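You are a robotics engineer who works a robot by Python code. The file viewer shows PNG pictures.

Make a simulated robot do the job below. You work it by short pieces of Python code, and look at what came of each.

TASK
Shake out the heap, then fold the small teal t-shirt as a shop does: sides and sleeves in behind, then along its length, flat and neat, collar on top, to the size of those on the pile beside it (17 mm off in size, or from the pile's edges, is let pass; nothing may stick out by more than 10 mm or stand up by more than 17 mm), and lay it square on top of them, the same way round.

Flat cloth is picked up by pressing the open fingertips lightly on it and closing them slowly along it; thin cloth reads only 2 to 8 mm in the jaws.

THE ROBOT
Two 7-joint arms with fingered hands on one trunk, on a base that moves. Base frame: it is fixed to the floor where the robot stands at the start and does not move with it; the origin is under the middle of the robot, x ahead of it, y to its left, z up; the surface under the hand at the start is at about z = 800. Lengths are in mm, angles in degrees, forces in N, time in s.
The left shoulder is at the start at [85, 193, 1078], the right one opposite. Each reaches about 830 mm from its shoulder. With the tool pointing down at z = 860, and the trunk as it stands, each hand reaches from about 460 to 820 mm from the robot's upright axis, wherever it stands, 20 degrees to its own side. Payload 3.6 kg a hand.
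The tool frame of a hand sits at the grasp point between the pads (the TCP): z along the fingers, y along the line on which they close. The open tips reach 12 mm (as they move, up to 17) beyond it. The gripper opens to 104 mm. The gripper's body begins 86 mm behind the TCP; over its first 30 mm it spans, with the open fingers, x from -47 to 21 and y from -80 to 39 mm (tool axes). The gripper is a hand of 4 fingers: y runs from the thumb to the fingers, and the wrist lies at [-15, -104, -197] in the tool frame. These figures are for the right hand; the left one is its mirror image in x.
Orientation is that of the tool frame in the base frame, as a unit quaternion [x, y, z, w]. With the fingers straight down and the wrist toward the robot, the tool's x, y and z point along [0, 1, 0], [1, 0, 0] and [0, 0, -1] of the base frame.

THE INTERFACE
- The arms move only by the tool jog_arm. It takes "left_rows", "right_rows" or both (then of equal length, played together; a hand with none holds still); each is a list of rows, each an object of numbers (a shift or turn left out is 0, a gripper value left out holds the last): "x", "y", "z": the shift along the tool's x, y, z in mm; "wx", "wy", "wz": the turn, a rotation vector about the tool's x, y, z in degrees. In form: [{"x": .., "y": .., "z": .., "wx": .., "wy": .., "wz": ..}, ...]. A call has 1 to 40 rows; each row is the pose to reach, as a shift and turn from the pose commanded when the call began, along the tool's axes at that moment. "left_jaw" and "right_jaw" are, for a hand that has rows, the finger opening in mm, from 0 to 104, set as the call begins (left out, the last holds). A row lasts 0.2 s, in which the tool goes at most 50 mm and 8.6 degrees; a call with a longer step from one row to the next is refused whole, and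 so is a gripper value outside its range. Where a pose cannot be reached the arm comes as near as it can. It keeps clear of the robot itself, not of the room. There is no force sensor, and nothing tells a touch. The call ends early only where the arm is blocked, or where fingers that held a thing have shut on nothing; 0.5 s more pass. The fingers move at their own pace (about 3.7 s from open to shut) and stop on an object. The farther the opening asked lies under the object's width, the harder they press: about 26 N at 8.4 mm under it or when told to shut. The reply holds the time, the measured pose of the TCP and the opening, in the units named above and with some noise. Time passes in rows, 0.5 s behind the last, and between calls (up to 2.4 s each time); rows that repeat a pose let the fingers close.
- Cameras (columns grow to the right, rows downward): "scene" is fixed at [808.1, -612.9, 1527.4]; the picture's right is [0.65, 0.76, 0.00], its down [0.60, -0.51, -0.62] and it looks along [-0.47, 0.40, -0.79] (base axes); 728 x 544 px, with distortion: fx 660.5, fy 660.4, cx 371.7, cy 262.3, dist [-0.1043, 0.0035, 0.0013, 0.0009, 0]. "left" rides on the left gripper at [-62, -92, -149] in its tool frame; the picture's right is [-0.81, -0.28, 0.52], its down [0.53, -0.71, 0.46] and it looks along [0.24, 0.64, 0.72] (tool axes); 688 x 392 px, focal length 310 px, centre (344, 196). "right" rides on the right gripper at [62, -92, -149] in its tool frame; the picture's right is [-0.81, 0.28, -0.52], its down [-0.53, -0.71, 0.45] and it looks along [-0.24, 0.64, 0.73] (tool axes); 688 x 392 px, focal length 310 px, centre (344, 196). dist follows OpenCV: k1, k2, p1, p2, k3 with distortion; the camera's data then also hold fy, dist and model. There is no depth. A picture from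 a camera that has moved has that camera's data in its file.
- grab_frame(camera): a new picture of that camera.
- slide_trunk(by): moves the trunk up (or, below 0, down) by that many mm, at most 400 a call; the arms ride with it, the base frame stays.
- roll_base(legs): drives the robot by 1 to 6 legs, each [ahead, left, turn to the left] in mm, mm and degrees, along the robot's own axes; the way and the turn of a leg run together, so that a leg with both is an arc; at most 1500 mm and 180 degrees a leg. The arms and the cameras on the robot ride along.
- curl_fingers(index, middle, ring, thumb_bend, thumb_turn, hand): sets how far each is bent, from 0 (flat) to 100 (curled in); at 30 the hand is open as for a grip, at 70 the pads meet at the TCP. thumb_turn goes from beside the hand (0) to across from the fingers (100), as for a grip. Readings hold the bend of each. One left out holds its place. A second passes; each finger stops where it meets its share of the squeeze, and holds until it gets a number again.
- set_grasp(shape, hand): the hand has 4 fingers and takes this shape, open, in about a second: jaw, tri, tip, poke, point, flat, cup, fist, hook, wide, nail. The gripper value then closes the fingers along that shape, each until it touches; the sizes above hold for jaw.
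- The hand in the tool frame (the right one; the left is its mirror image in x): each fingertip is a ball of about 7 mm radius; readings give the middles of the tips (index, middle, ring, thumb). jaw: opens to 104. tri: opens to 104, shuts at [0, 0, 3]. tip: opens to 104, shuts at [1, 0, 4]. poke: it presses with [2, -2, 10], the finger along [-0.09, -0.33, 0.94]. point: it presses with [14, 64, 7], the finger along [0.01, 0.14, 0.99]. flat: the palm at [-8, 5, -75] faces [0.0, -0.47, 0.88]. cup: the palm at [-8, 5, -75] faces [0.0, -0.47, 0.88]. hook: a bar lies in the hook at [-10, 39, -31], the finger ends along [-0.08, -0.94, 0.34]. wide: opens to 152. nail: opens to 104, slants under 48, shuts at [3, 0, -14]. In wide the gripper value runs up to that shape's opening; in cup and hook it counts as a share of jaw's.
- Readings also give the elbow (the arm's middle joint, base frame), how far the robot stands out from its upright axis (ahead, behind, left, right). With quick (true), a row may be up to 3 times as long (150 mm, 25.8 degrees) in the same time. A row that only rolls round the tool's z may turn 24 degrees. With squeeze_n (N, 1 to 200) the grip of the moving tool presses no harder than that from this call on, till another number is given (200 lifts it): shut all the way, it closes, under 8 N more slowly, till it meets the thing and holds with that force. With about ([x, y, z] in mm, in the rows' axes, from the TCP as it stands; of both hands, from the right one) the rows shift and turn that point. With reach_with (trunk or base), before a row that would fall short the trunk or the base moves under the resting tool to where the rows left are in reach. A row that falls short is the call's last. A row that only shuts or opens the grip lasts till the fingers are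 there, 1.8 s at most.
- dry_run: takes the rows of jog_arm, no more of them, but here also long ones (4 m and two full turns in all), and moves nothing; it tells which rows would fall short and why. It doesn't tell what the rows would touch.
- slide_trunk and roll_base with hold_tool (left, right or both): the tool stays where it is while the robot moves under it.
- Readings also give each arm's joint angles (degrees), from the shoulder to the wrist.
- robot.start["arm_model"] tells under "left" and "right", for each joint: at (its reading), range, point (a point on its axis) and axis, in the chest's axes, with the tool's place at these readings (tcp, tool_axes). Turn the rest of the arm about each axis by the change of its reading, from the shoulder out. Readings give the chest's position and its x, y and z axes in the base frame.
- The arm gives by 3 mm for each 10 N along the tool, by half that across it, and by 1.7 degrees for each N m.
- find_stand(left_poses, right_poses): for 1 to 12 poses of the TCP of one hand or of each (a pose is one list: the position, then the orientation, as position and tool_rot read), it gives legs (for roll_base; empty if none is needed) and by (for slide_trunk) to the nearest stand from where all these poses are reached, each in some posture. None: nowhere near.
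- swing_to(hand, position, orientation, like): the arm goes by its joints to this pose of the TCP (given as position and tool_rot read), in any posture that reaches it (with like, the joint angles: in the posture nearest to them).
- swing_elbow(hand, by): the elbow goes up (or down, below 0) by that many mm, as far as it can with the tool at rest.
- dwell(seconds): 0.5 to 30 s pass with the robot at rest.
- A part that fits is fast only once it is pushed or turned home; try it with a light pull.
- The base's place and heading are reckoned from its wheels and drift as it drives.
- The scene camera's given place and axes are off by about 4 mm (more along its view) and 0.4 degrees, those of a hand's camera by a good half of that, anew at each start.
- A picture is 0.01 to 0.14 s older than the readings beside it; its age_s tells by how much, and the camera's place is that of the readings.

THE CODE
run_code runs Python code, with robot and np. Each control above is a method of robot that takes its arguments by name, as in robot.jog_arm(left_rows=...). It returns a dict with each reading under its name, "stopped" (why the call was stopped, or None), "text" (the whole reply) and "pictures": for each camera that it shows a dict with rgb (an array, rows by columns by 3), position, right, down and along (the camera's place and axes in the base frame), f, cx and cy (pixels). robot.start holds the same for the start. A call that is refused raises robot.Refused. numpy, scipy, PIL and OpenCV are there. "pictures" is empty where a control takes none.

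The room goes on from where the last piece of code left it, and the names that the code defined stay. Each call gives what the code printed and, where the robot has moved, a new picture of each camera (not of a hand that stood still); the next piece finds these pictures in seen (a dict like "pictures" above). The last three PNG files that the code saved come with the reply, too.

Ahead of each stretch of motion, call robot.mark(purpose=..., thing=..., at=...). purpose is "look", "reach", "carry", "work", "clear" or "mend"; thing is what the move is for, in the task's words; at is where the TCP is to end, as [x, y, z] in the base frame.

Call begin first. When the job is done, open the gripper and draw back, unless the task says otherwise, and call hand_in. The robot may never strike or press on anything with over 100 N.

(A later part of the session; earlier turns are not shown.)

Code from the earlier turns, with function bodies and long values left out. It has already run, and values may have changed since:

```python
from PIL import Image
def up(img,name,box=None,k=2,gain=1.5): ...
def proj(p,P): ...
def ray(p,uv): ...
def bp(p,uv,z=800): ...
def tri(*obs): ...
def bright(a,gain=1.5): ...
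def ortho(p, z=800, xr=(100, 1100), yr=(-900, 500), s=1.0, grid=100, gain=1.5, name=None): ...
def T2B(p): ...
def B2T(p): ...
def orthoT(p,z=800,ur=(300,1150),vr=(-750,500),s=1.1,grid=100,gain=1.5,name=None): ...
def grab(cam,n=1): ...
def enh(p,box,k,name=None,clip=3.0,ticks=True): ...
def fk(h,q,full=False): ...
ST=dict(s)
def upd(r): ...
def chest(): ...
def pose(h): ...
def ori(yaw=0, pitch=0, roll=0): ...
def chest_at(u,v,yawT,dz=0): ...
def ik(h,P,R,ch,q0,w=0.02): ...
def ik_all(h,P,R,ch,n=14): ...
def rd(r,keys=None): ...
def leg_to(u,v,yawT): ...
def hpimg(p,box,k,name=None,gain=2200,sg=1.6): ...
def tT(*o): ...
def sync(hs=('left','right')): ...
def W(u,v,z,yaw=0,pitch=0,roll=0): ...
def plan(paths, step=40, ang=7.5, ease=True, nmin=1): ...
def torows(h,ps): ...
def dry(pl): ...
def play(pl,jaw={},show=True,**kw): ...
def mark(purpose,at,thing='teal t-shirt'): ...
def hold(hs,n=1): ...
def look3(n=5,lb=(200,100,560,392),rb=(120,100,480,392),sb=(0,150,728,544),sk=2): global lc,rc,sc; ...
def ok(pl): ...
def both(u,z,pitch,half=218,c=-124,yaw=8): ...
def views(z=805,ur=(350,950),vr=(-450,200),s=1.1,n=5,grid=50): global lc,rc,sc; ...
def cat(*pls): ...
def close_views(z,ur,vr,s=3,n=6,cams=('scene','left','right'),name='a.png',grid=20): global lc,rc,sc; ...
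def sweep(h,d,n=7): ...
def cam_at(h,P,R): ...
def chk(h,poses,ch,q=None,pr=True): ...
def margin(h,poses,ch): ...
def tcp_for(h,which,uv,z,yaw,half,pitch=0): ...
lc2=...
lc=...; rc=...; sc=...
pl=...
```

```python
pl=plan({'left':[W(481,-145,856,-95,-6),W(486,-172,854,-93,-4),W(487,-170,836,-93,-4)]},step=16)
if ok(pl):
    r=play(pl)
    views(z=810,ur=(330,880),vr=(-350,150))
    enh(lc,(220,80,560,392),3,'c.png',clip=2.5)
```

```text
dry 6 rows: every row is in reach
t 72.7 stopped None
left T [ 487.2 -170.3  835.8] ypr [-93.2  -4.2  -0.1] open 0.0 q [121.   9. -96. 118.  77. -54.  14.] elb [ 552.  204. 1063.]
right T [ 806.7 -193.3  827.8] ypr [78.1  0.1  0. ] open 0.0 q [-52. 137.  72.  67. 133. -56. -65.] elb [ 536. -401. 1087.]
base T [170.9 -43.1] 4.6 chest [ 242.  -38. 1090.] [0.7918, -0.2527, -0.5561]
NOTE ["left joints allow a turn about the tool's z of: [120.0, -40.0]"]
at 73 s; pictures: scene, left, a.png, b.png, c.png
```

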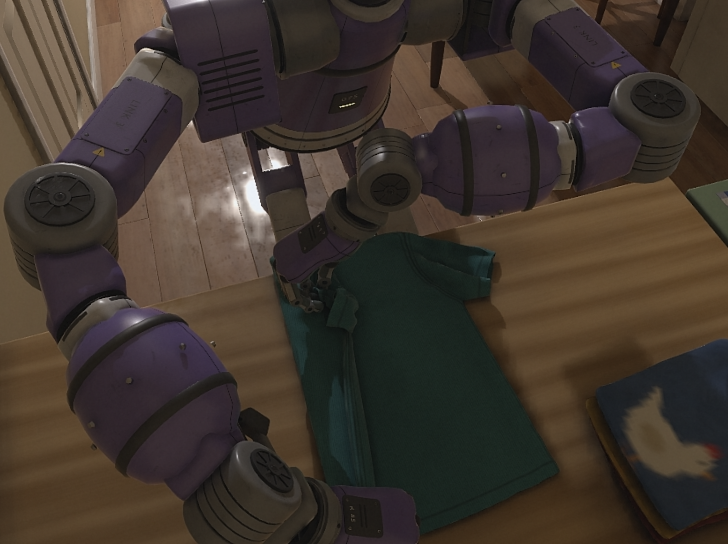

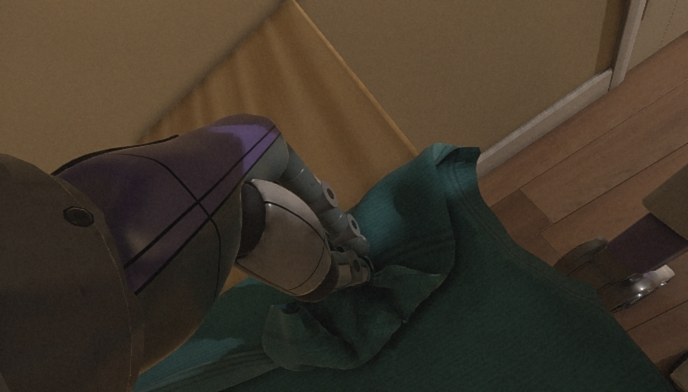

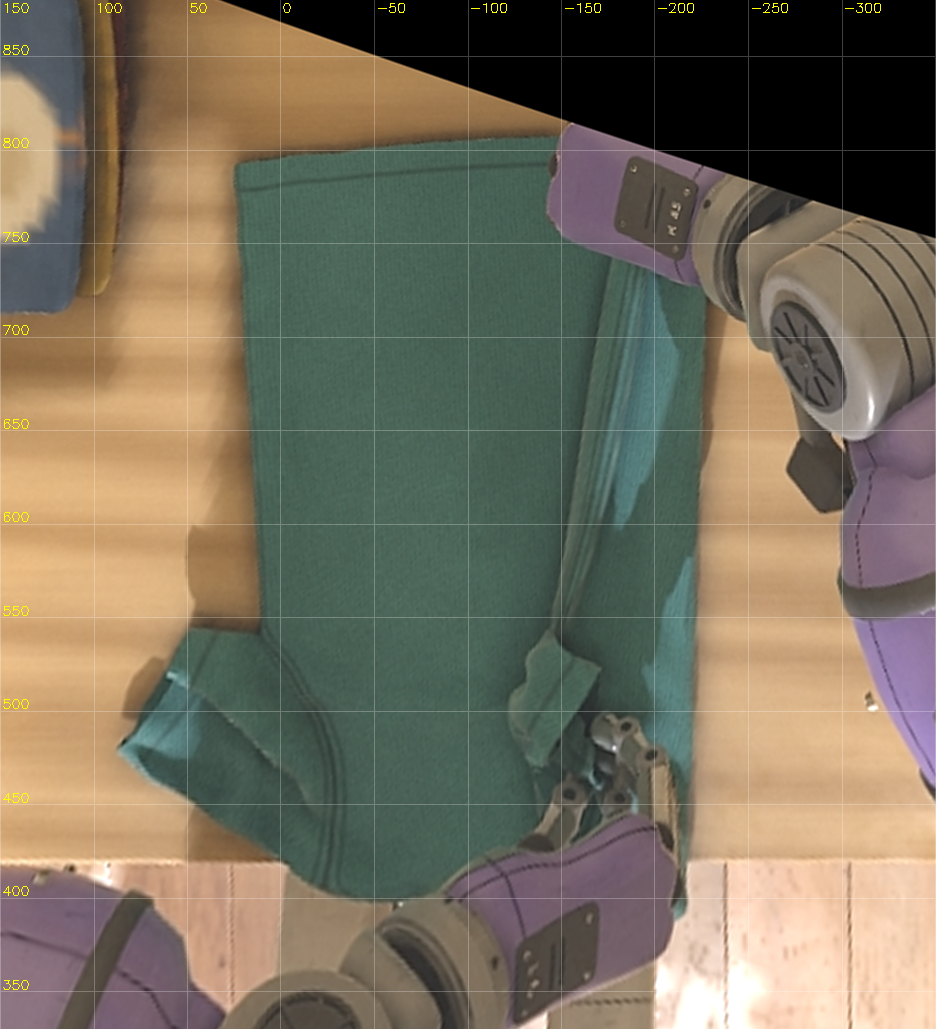

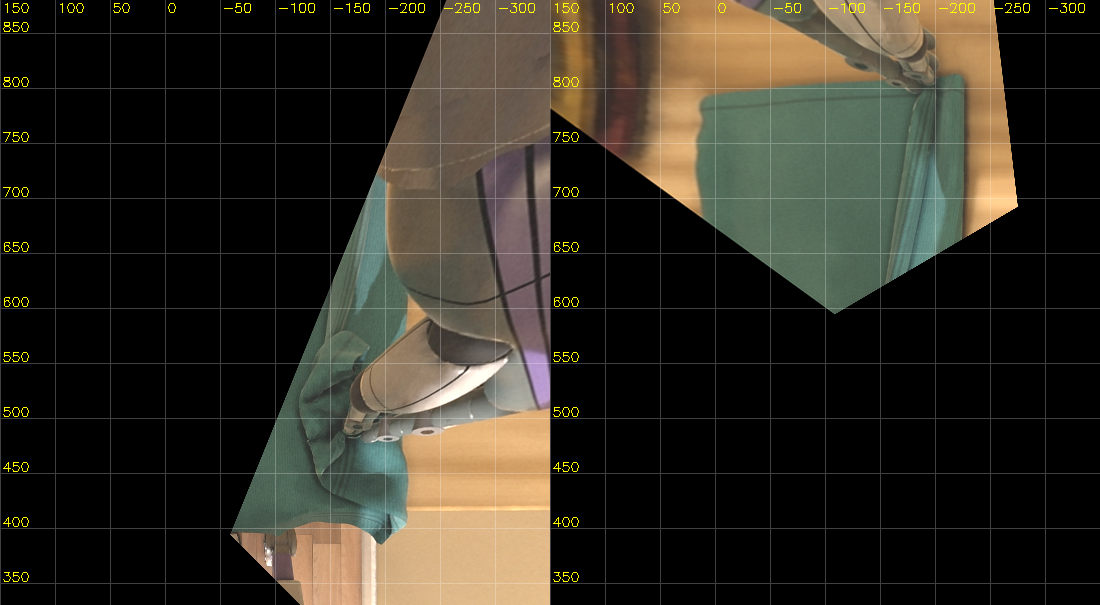

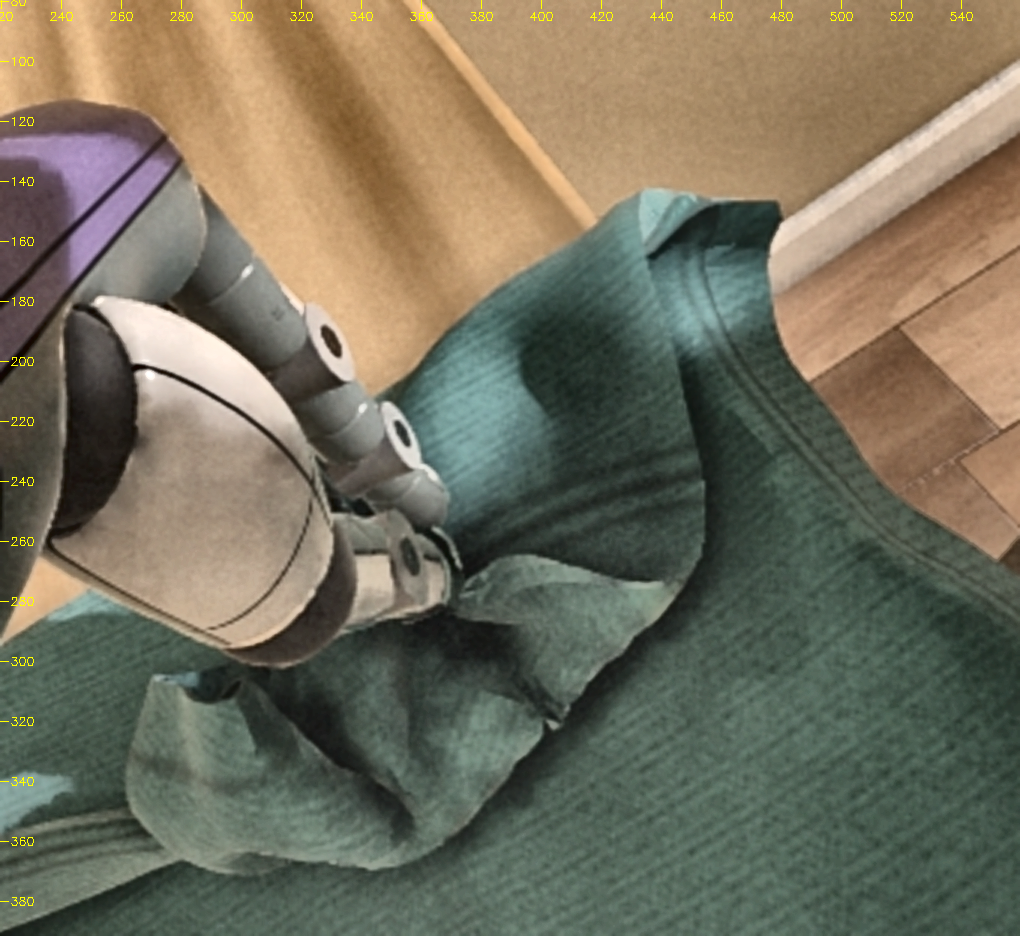

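```python
pl=plan({'left':[W(486,-180,880,-92,-2),W(486,-228,912,-90,0),W(486,-275,893,-88,2),W(486,-235,888,-90,0),W(486,-190,868,-93,-4),W(486,-166,838,-95,-6)]},step=26)
if ok(pl):
    mark('mend',pl['left'][-1][0],'teal t-shirt: set the right fold line')
    r=play(pl)
    views(z=810,ur=(330,880),vr=(-350,150))
    enh(lc,(220,80,560,392),3,'c.png',clip=2.5)
```

```text
dry 13 rows: every row is in reach
t 75.8 stopped None
left T [ 486.4 -166.2  837.2] ypr [-94.8  -5.9   0.1] open 0.0 q [122.   9. -96. 118.  80. -55.  12.] elb [ 552.  200. 1069.]
right T [ 806.7 -193.4  827.7] ypr [78.   0.1  0. ] open 0.0 q [-52. 137.  72.  67. 133. -56. -65.] elb [ 536. -401. 1087.]
base T [170.9 -43.1] 4.6 chest [ 242.  -38. 1091.] [0.792, -0.2528, -0.5557]
NOTE ["left joints allow a turn about the tool's z of: [120.0, -40.0]"]
at 76 s; pictures: scene, left, a.png, b.png, c.png
```

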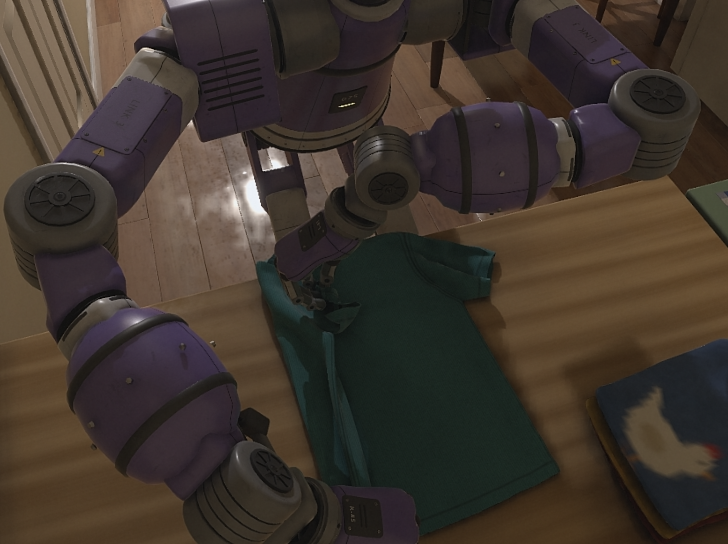

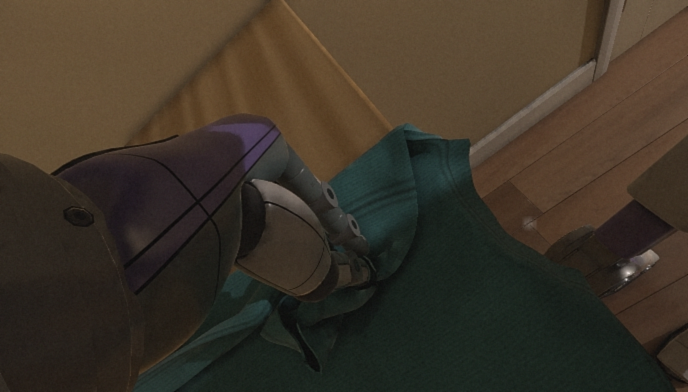

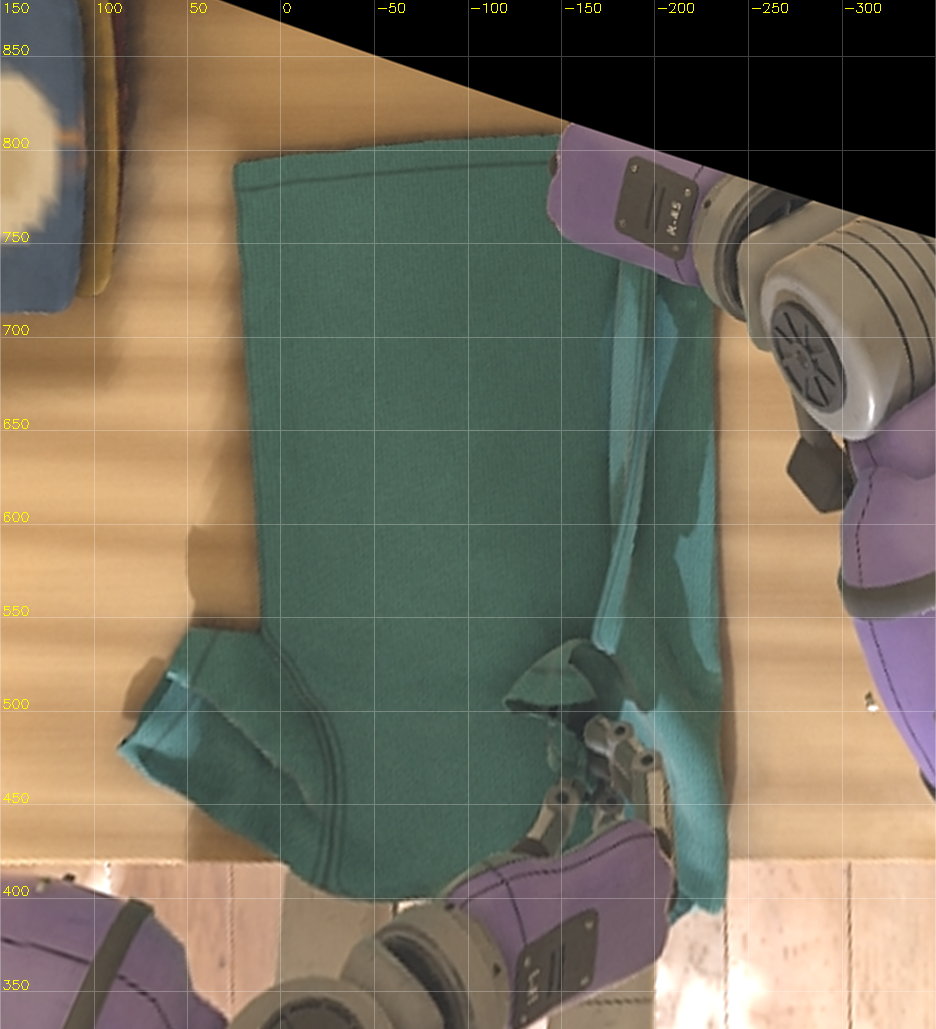

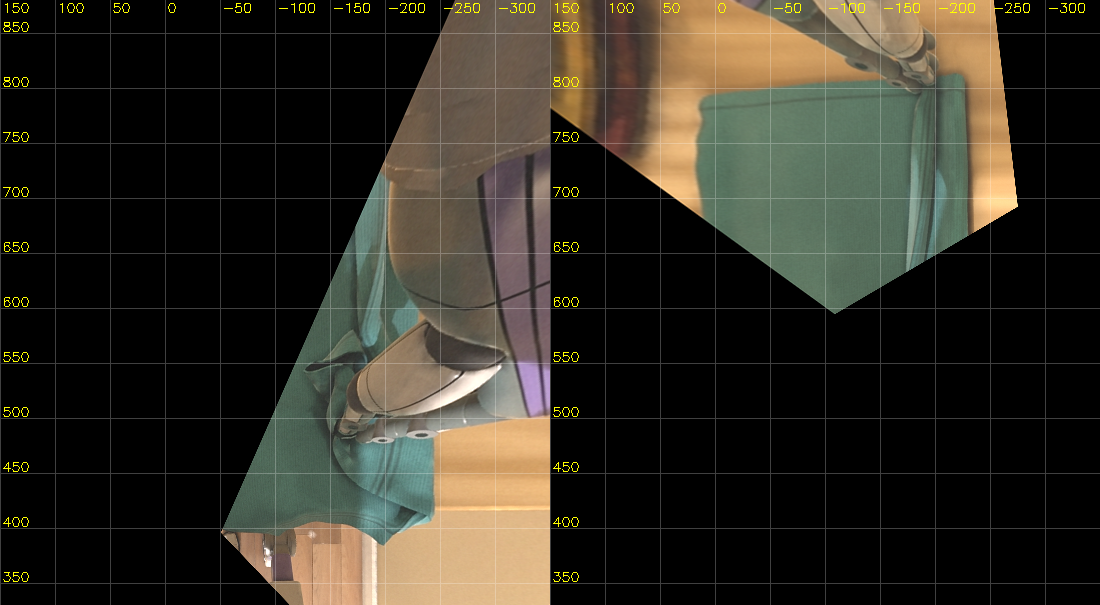

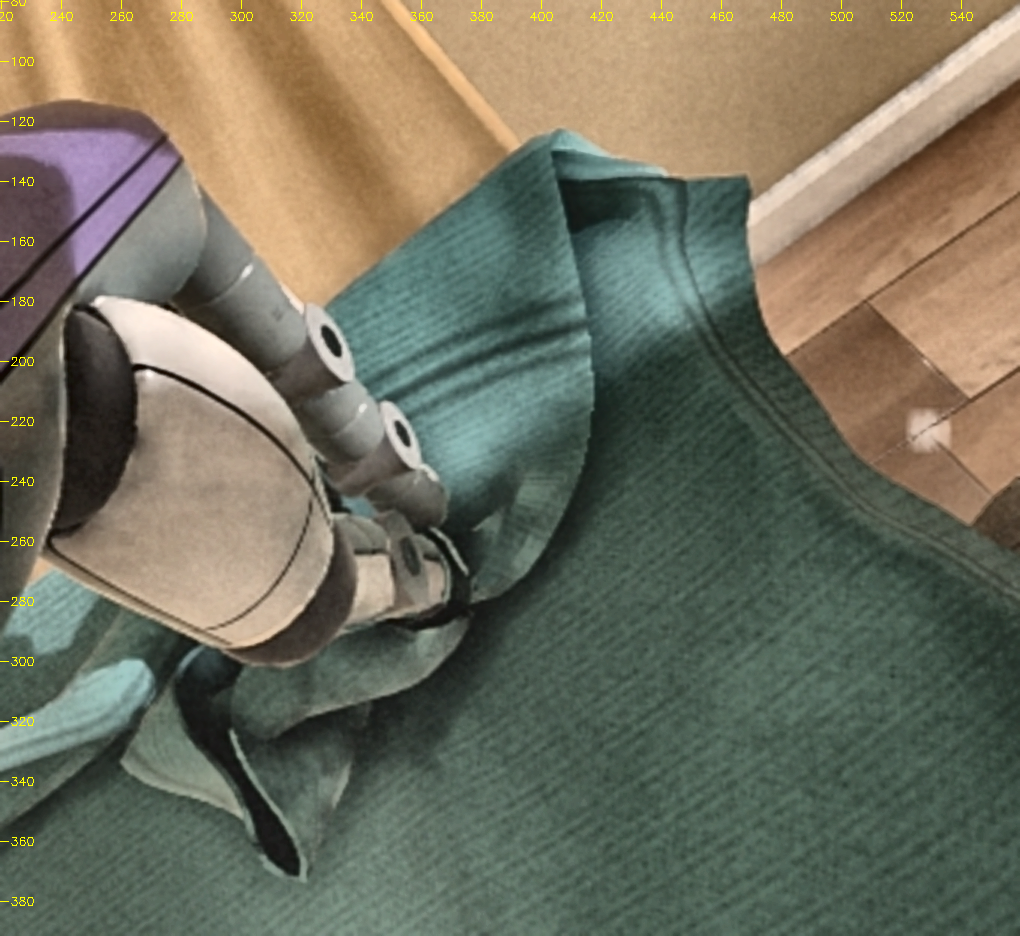

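```python
rows=[W(806,-193+d,z,78,0) for d,z in[(2,828),(5,828),(8,828),(12,827),(20,826),(31,825),(43,825),(55,826),(66,832),(72,848),(74,866)]]
pl={'right':[W(806+(0 if i<9 else -4*(i-8)),B2T(P)[1],P[2],78-1.5*max(0,i-3),0) for i,(P,R) in enumerate(rows)]}
if ok(pl):
    mark('clear',pl['right'][-1][0],'right hem corner of the teal t-shirt')
    r=play(pl,jaw={'right':30})
    views(z=810,ur=(330,880),vr=(-350,150))
    enh(rc,(0,50,420,392),3,'c.png',clip=2.5)
```

```text
dry 11 rows: every row is in reach
t 78.4 stopped None
left T [ 486.2 -166.5  837.5] ypr [-94.8  -5.9   0.1] open 0.0 q [122.   9. -96. 118.  80. -55.  12.] elb [ 552.  200. 1069.]
right T [ 798.7 -118.9  865.5] ypr [67.6 -0.1 -0. ] open 30.4 q [-43. 141.  65.  79. 126. -44. -39.] elb [ 542. -383. 1128.]
base T [170.9 -43.1] 4.6 chest [ 242.  -38. 1091.] [0.7921, -0.2528, -0.5555]
NOTE ["right joints allow a turn about the tool's z of: [20.0, -20.0]"]
at 78 s; pictures: scene, right, a.png, b.png, c.png
```

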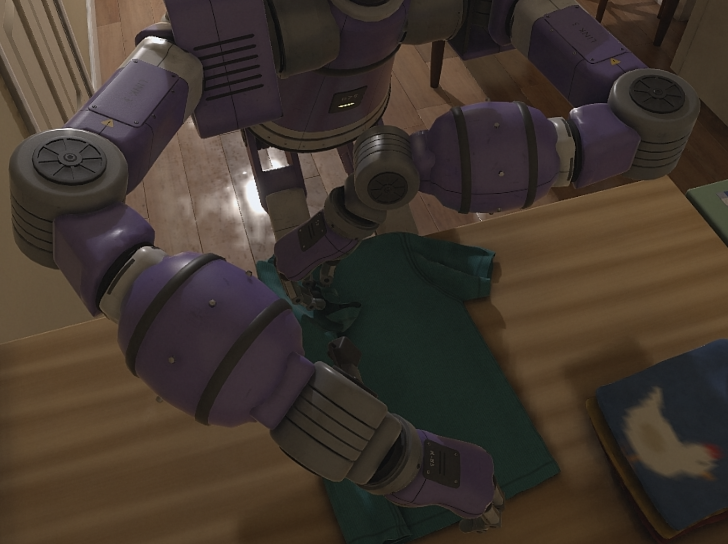

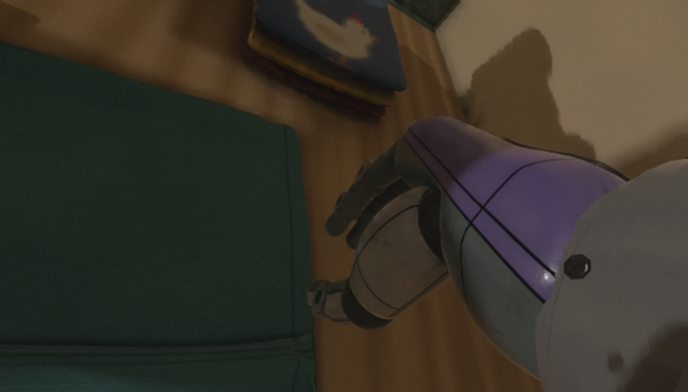

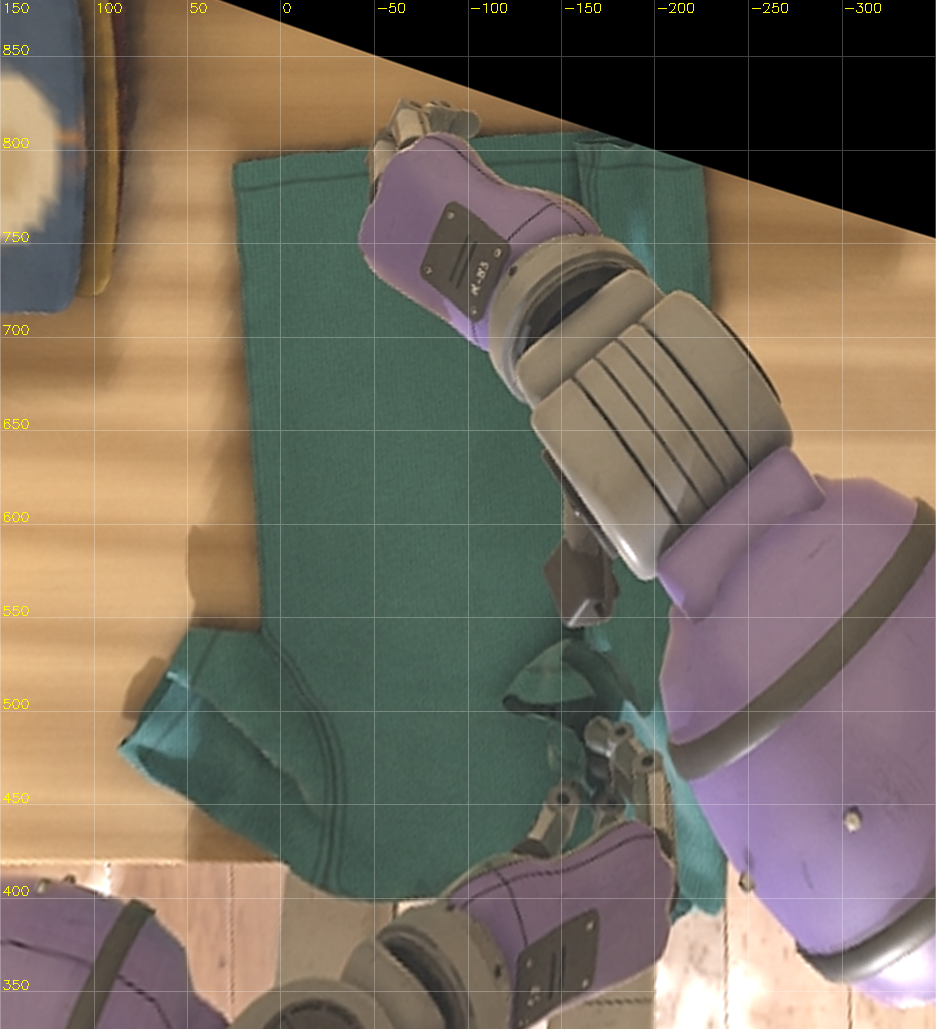

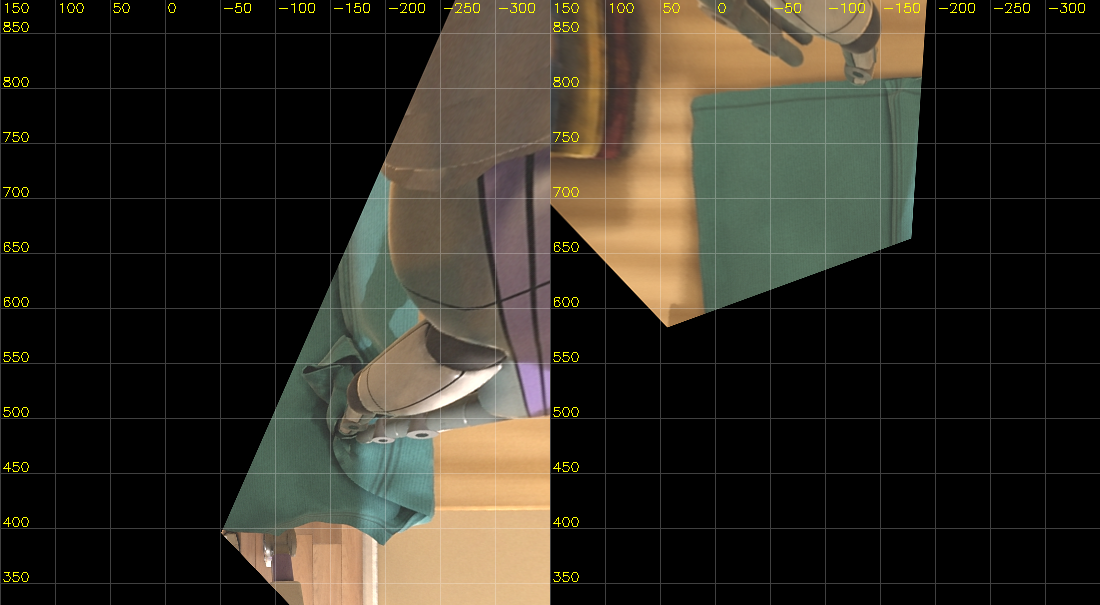

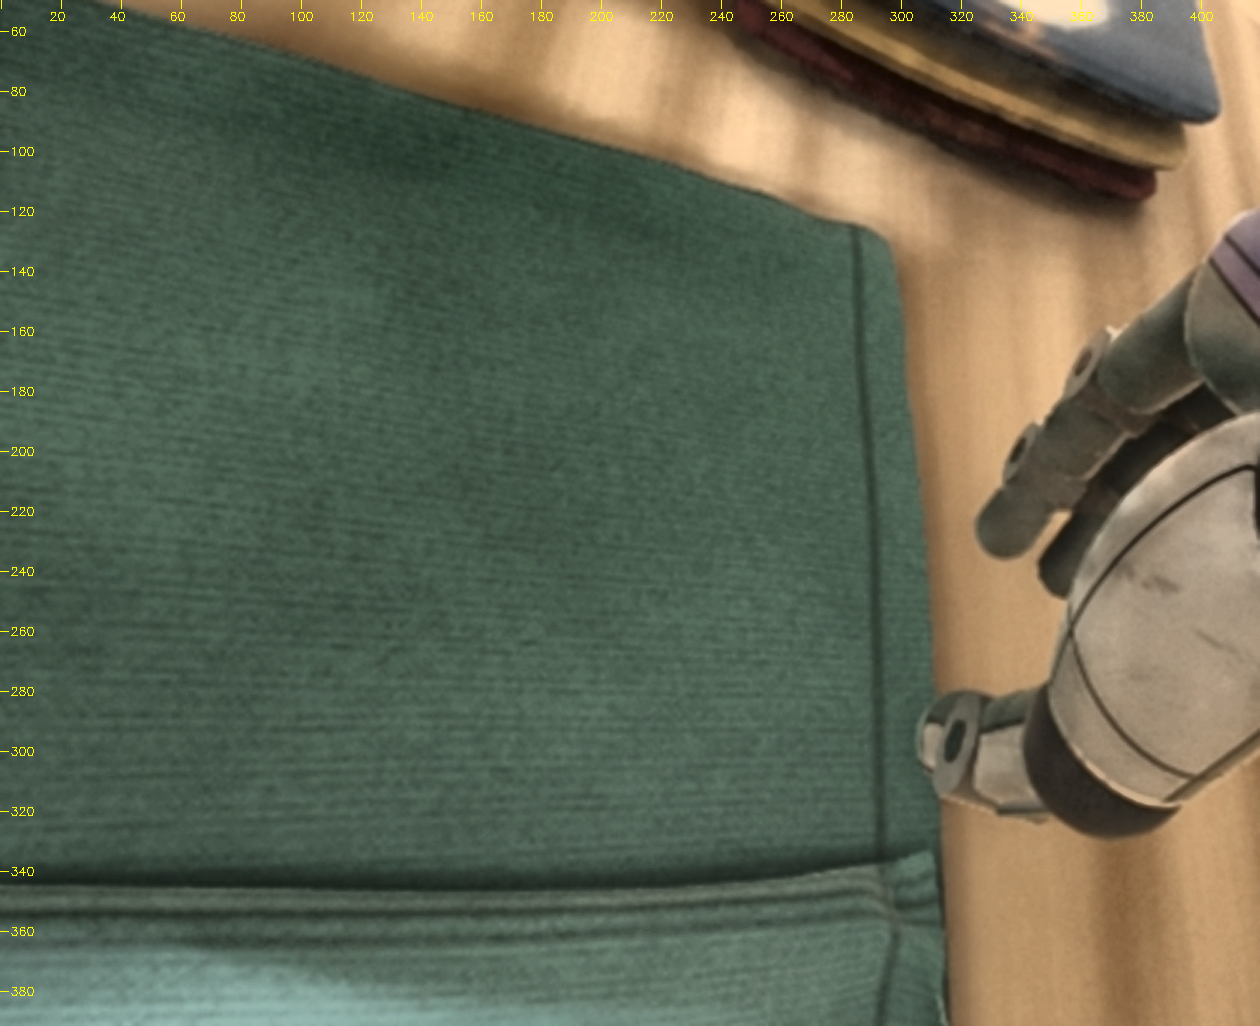

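```python
pl={'left':[W(486+du,-166+d,z,-95,-6) for du,d,z in[(0,2,837),(0,5,836),(0,8,835),(0,12,834),(0,20,832),(1,32,830),(2,46,828),(3,61,827),(4,76,827),(5,92,832),(4,112,850),(0,135,872)]]}
if ok(pl):
    mark('clear',pl['left'][-1][0],'right sleeve of the teal t-shirt')
    r=play(pl,jaw={'left':36})
    views(z=810,ur=(330,880),vr=(-350,150))
    enh(lc,(260,50,600,392),3,'c.png',clip=2.5)
```

```text
dry 12 rows: every row is in reach
t 81.3 stopped None
left T [486.2 -31.3 871.6] ypr [-94.8  -5.8   0.2] open 36.6 q [128.  37. -94. 135.  92. -55.  -2.] elb [ 496.  340. 1096.]
right T [ 798.9 -119.1  865.5] ypr [67.7 -0.1 -0. ] open 30.4 q [-43. 141.  65.  79. 126. -44. -39.] elb [ 542. -383. 1126.]
base T [170.9 -43.1] 4.6 chest [ 242.  -38. 1089.] [0.7913, -0.2526, -0.5568]
NOTE ["left joints allow a turn about the tool's z of: [190.0, -20.0]"]
at 81 s; pictures: scene, left, a.png, b.png, c.png
```

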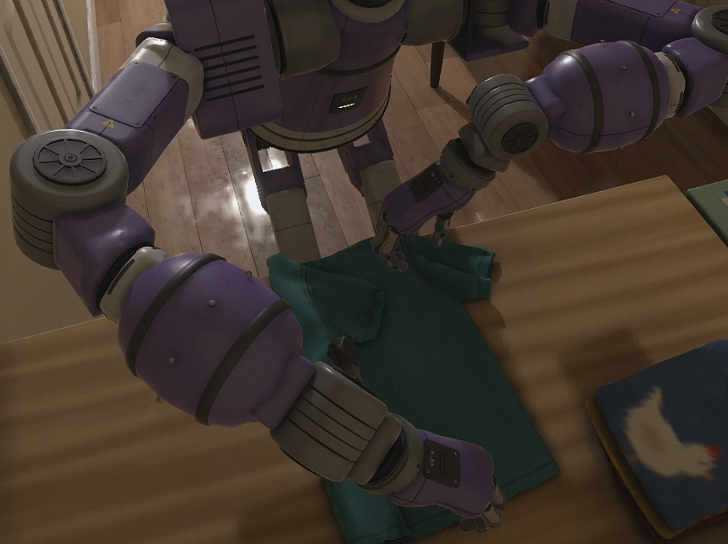

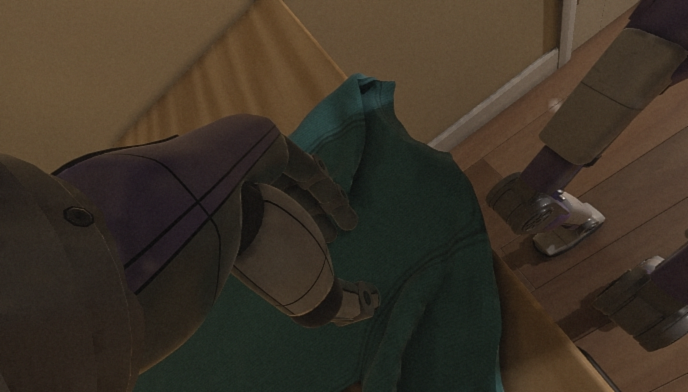

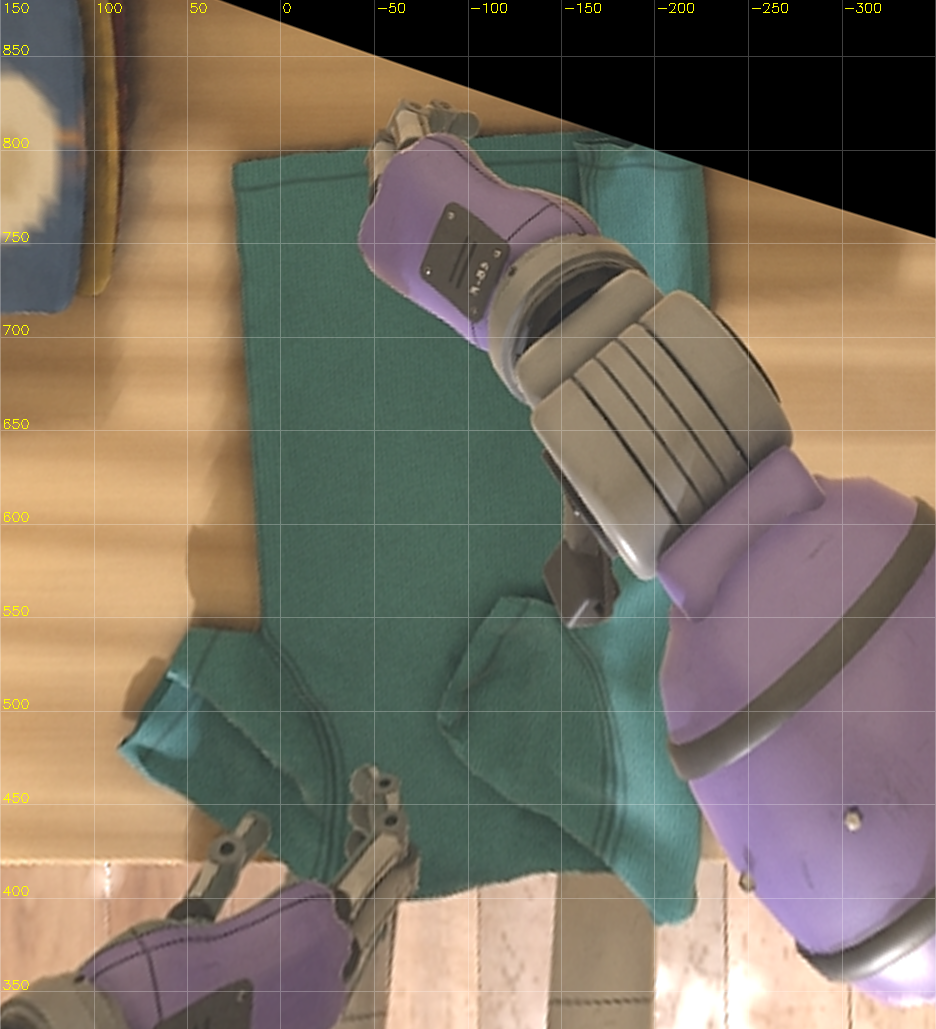

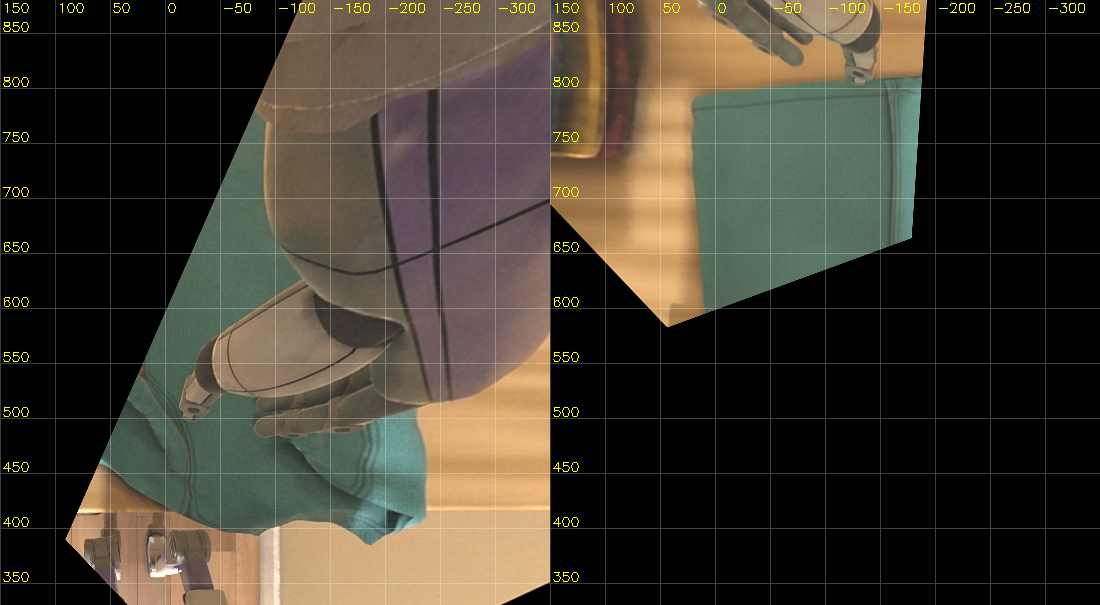

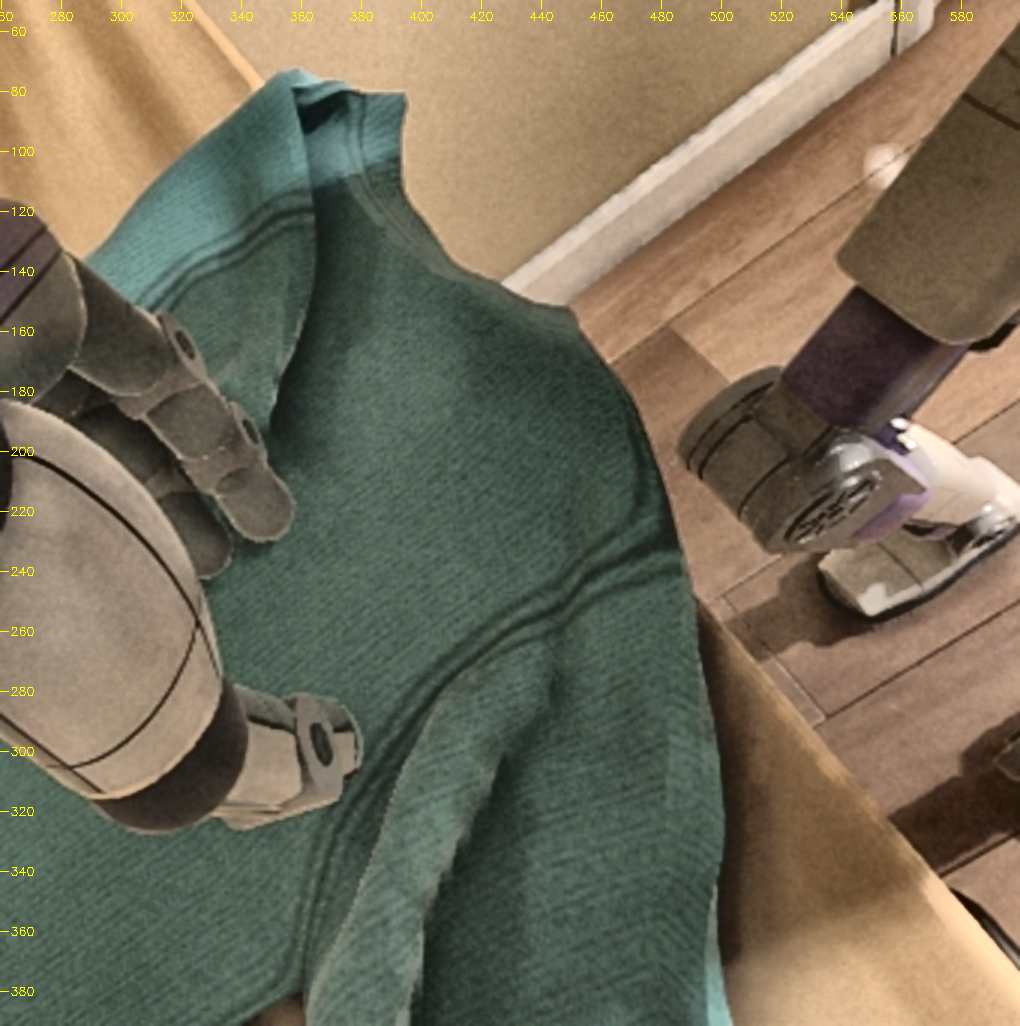

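```python
for (u,v,yw) in[(171,-43,20),(171,20,15),(171,20,22),(171,70,12),(160,70,20),(185,60,15)]:
    ch=chest_at(u,v,yw)
    a=[margin('right',[W(790,-40,860,y),W(780,12,810,y),W(782,-45,850,y),W(785,-80,828,y),W(785,-150,826,y)],ch) for y in(88,75)]
    b=[margin('left',[W(485,20,880,y,p),W(480,80,812,y,p),W(480,-60,900,y,p),W(480,-160,835,y,0),W(485,-220,835,y,0)],ch) for y,p in((-90,0),(-105,0))]
    print(u,v,yw,a,b)
```

```text
171 -43 20 [(0, 11), (0, 12)] [(0, 10), (0, 9)]
171 20 15 [(0, 12), (0, 14)] [(0, 4), (0, 3)]
171 20 22 [(0, 19), (0, 23)] [(21, 2), (28, 2)]
171 70 12 [(0, 14), (0, 16)] [(15, 2), (21, 2)]
160 70 20 [(0, 17), (0, 21)] [(52, 2), (59, 2)]
185 60 15 [(0, 17), (0, 21)] [(21, 2), (27, 2)]
at 81 s; pictures: none, as the robot has not moved
```

```python
sc=grab('scene',12); lc=grab('left',12)
a=enh(sc,(255,235,405,355),5,clip=2.5); b=enh(lc,(280,60,420,180),5,clip=2.5); Image.fromarray(np.hstack([a,b])).save('a.png')
```

```text
at 81 s; pictures: a.png
```

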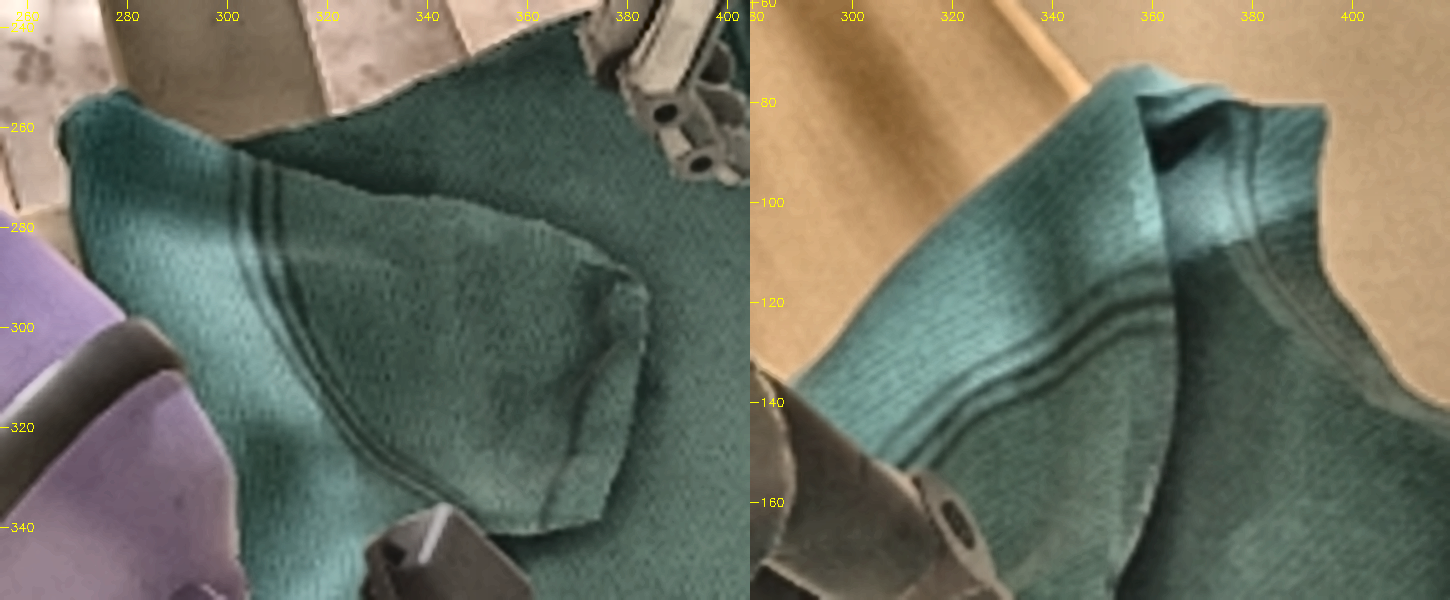

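```python
print('junction',tT((sc,(306,266)),(lc,(363,118))))
print('fold top',tT((sc,(269,259)),(lc,(357,73))))
print('fold top2',tT((sc,(274,256)),(lc,(357,79))))
print('neck R',tT((sc,(279,253)),(lc,(394,81))))
for z in(815,820,825,830): print(z,B2T(bp(sc,(311,298),z)).round(),B2T(bp(lc,(320,143),z)).round(),B2T(bp(sc,(270,280),z)).round(),B2T(bp(lc,(320,99),z)).round())
print('neck L',[B2T(bp(lc,(449,153),z)).round() for z in(765,775,785)])
```

```text
junction (array([ 428.1, -170.7,  815.8]), array([2.4, 2.4]))
fold top (array([ 406.1, -217.2,  823.6]), array([1.7, 1.7]))
fold top2 (array([ 408.4, -208.8,  826.6]), array([4.1, 4.1]))
neck R (array([ 381.1, -199.6,  800. ]), array([2.2, 2.2]))
815 [ 479. -179.  815.] [ 478. -180.  815.] [ 433. -224.  815.] [ 454. -234.  815.]
820 [ 482. -179.  820.] [ 477. -175.  820.] [ 437. -224.  820.] [ 453. -227.  820.]
825 [ 486. -180.  825.] [ 476. -170.  825.] [ 441. -224.  825.] [ 453. -221.  825.]
830 [ 489. -180.  830.] [ 475. -164.  830.] [ 444. -225.  830.] [ 452. -214.  830.]
neck L [array([ 386., -111.,  765.]), array([ 388., -105.,  775.]), array([390., -99., 785.])]
at 81 s; pictures: none, as the robot has not moved
```

```python
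p1=plan({'left':[W(465,-110,855,-92,-3),W(460,-143,835,-90,0),W(460,-147,820.5,-90,0)]},step=28)
pl={'left':p1['left']+[W(460,v,z,-90,0) for v,z in[(-151,820),(-158,820),(-166,820),(-174,820),(-179,820.5),(-180,832),(-172,858),(-145,878)]]}
if ok(pl):
    mark('mend',T2B([460,-179,820]),'teal t-shirt: ease the right fold outward')
    r=play(pl)
    views(z=815,ur=(330,880),vr=(-350,150))
    enh(lc,(260,50,600,392),3,'c.png',clip=2.5)
```

```text
dry 15 rows: every row is in reach
t 84.7 stopped None
left T [ 460.  -145.1  878.5] ypr [-90.    0.2   0. ] open 36.6 q [126.  16. -92. 131.  76. -53.  25.] elb [ 544.  241. 1085.]
right T [ 798.9 -118.9  865.5] ypr [67.7 -0.1 -0. ] open 30.4 q [-42. 141.  65.  80. 126. -44. -39.] elb [ 542. -383. 1126.]
base T [170.9 -43.1] 4.6 chest [ 242.  -38. 1088.] [0.7907, -0.2524, -0.5577]
NOTE ["left joints allow a turn about the tool's z of: [150.0, -60.0]"]
at 85 s; pictures: scene, left, a.png, b.png, c.png
```

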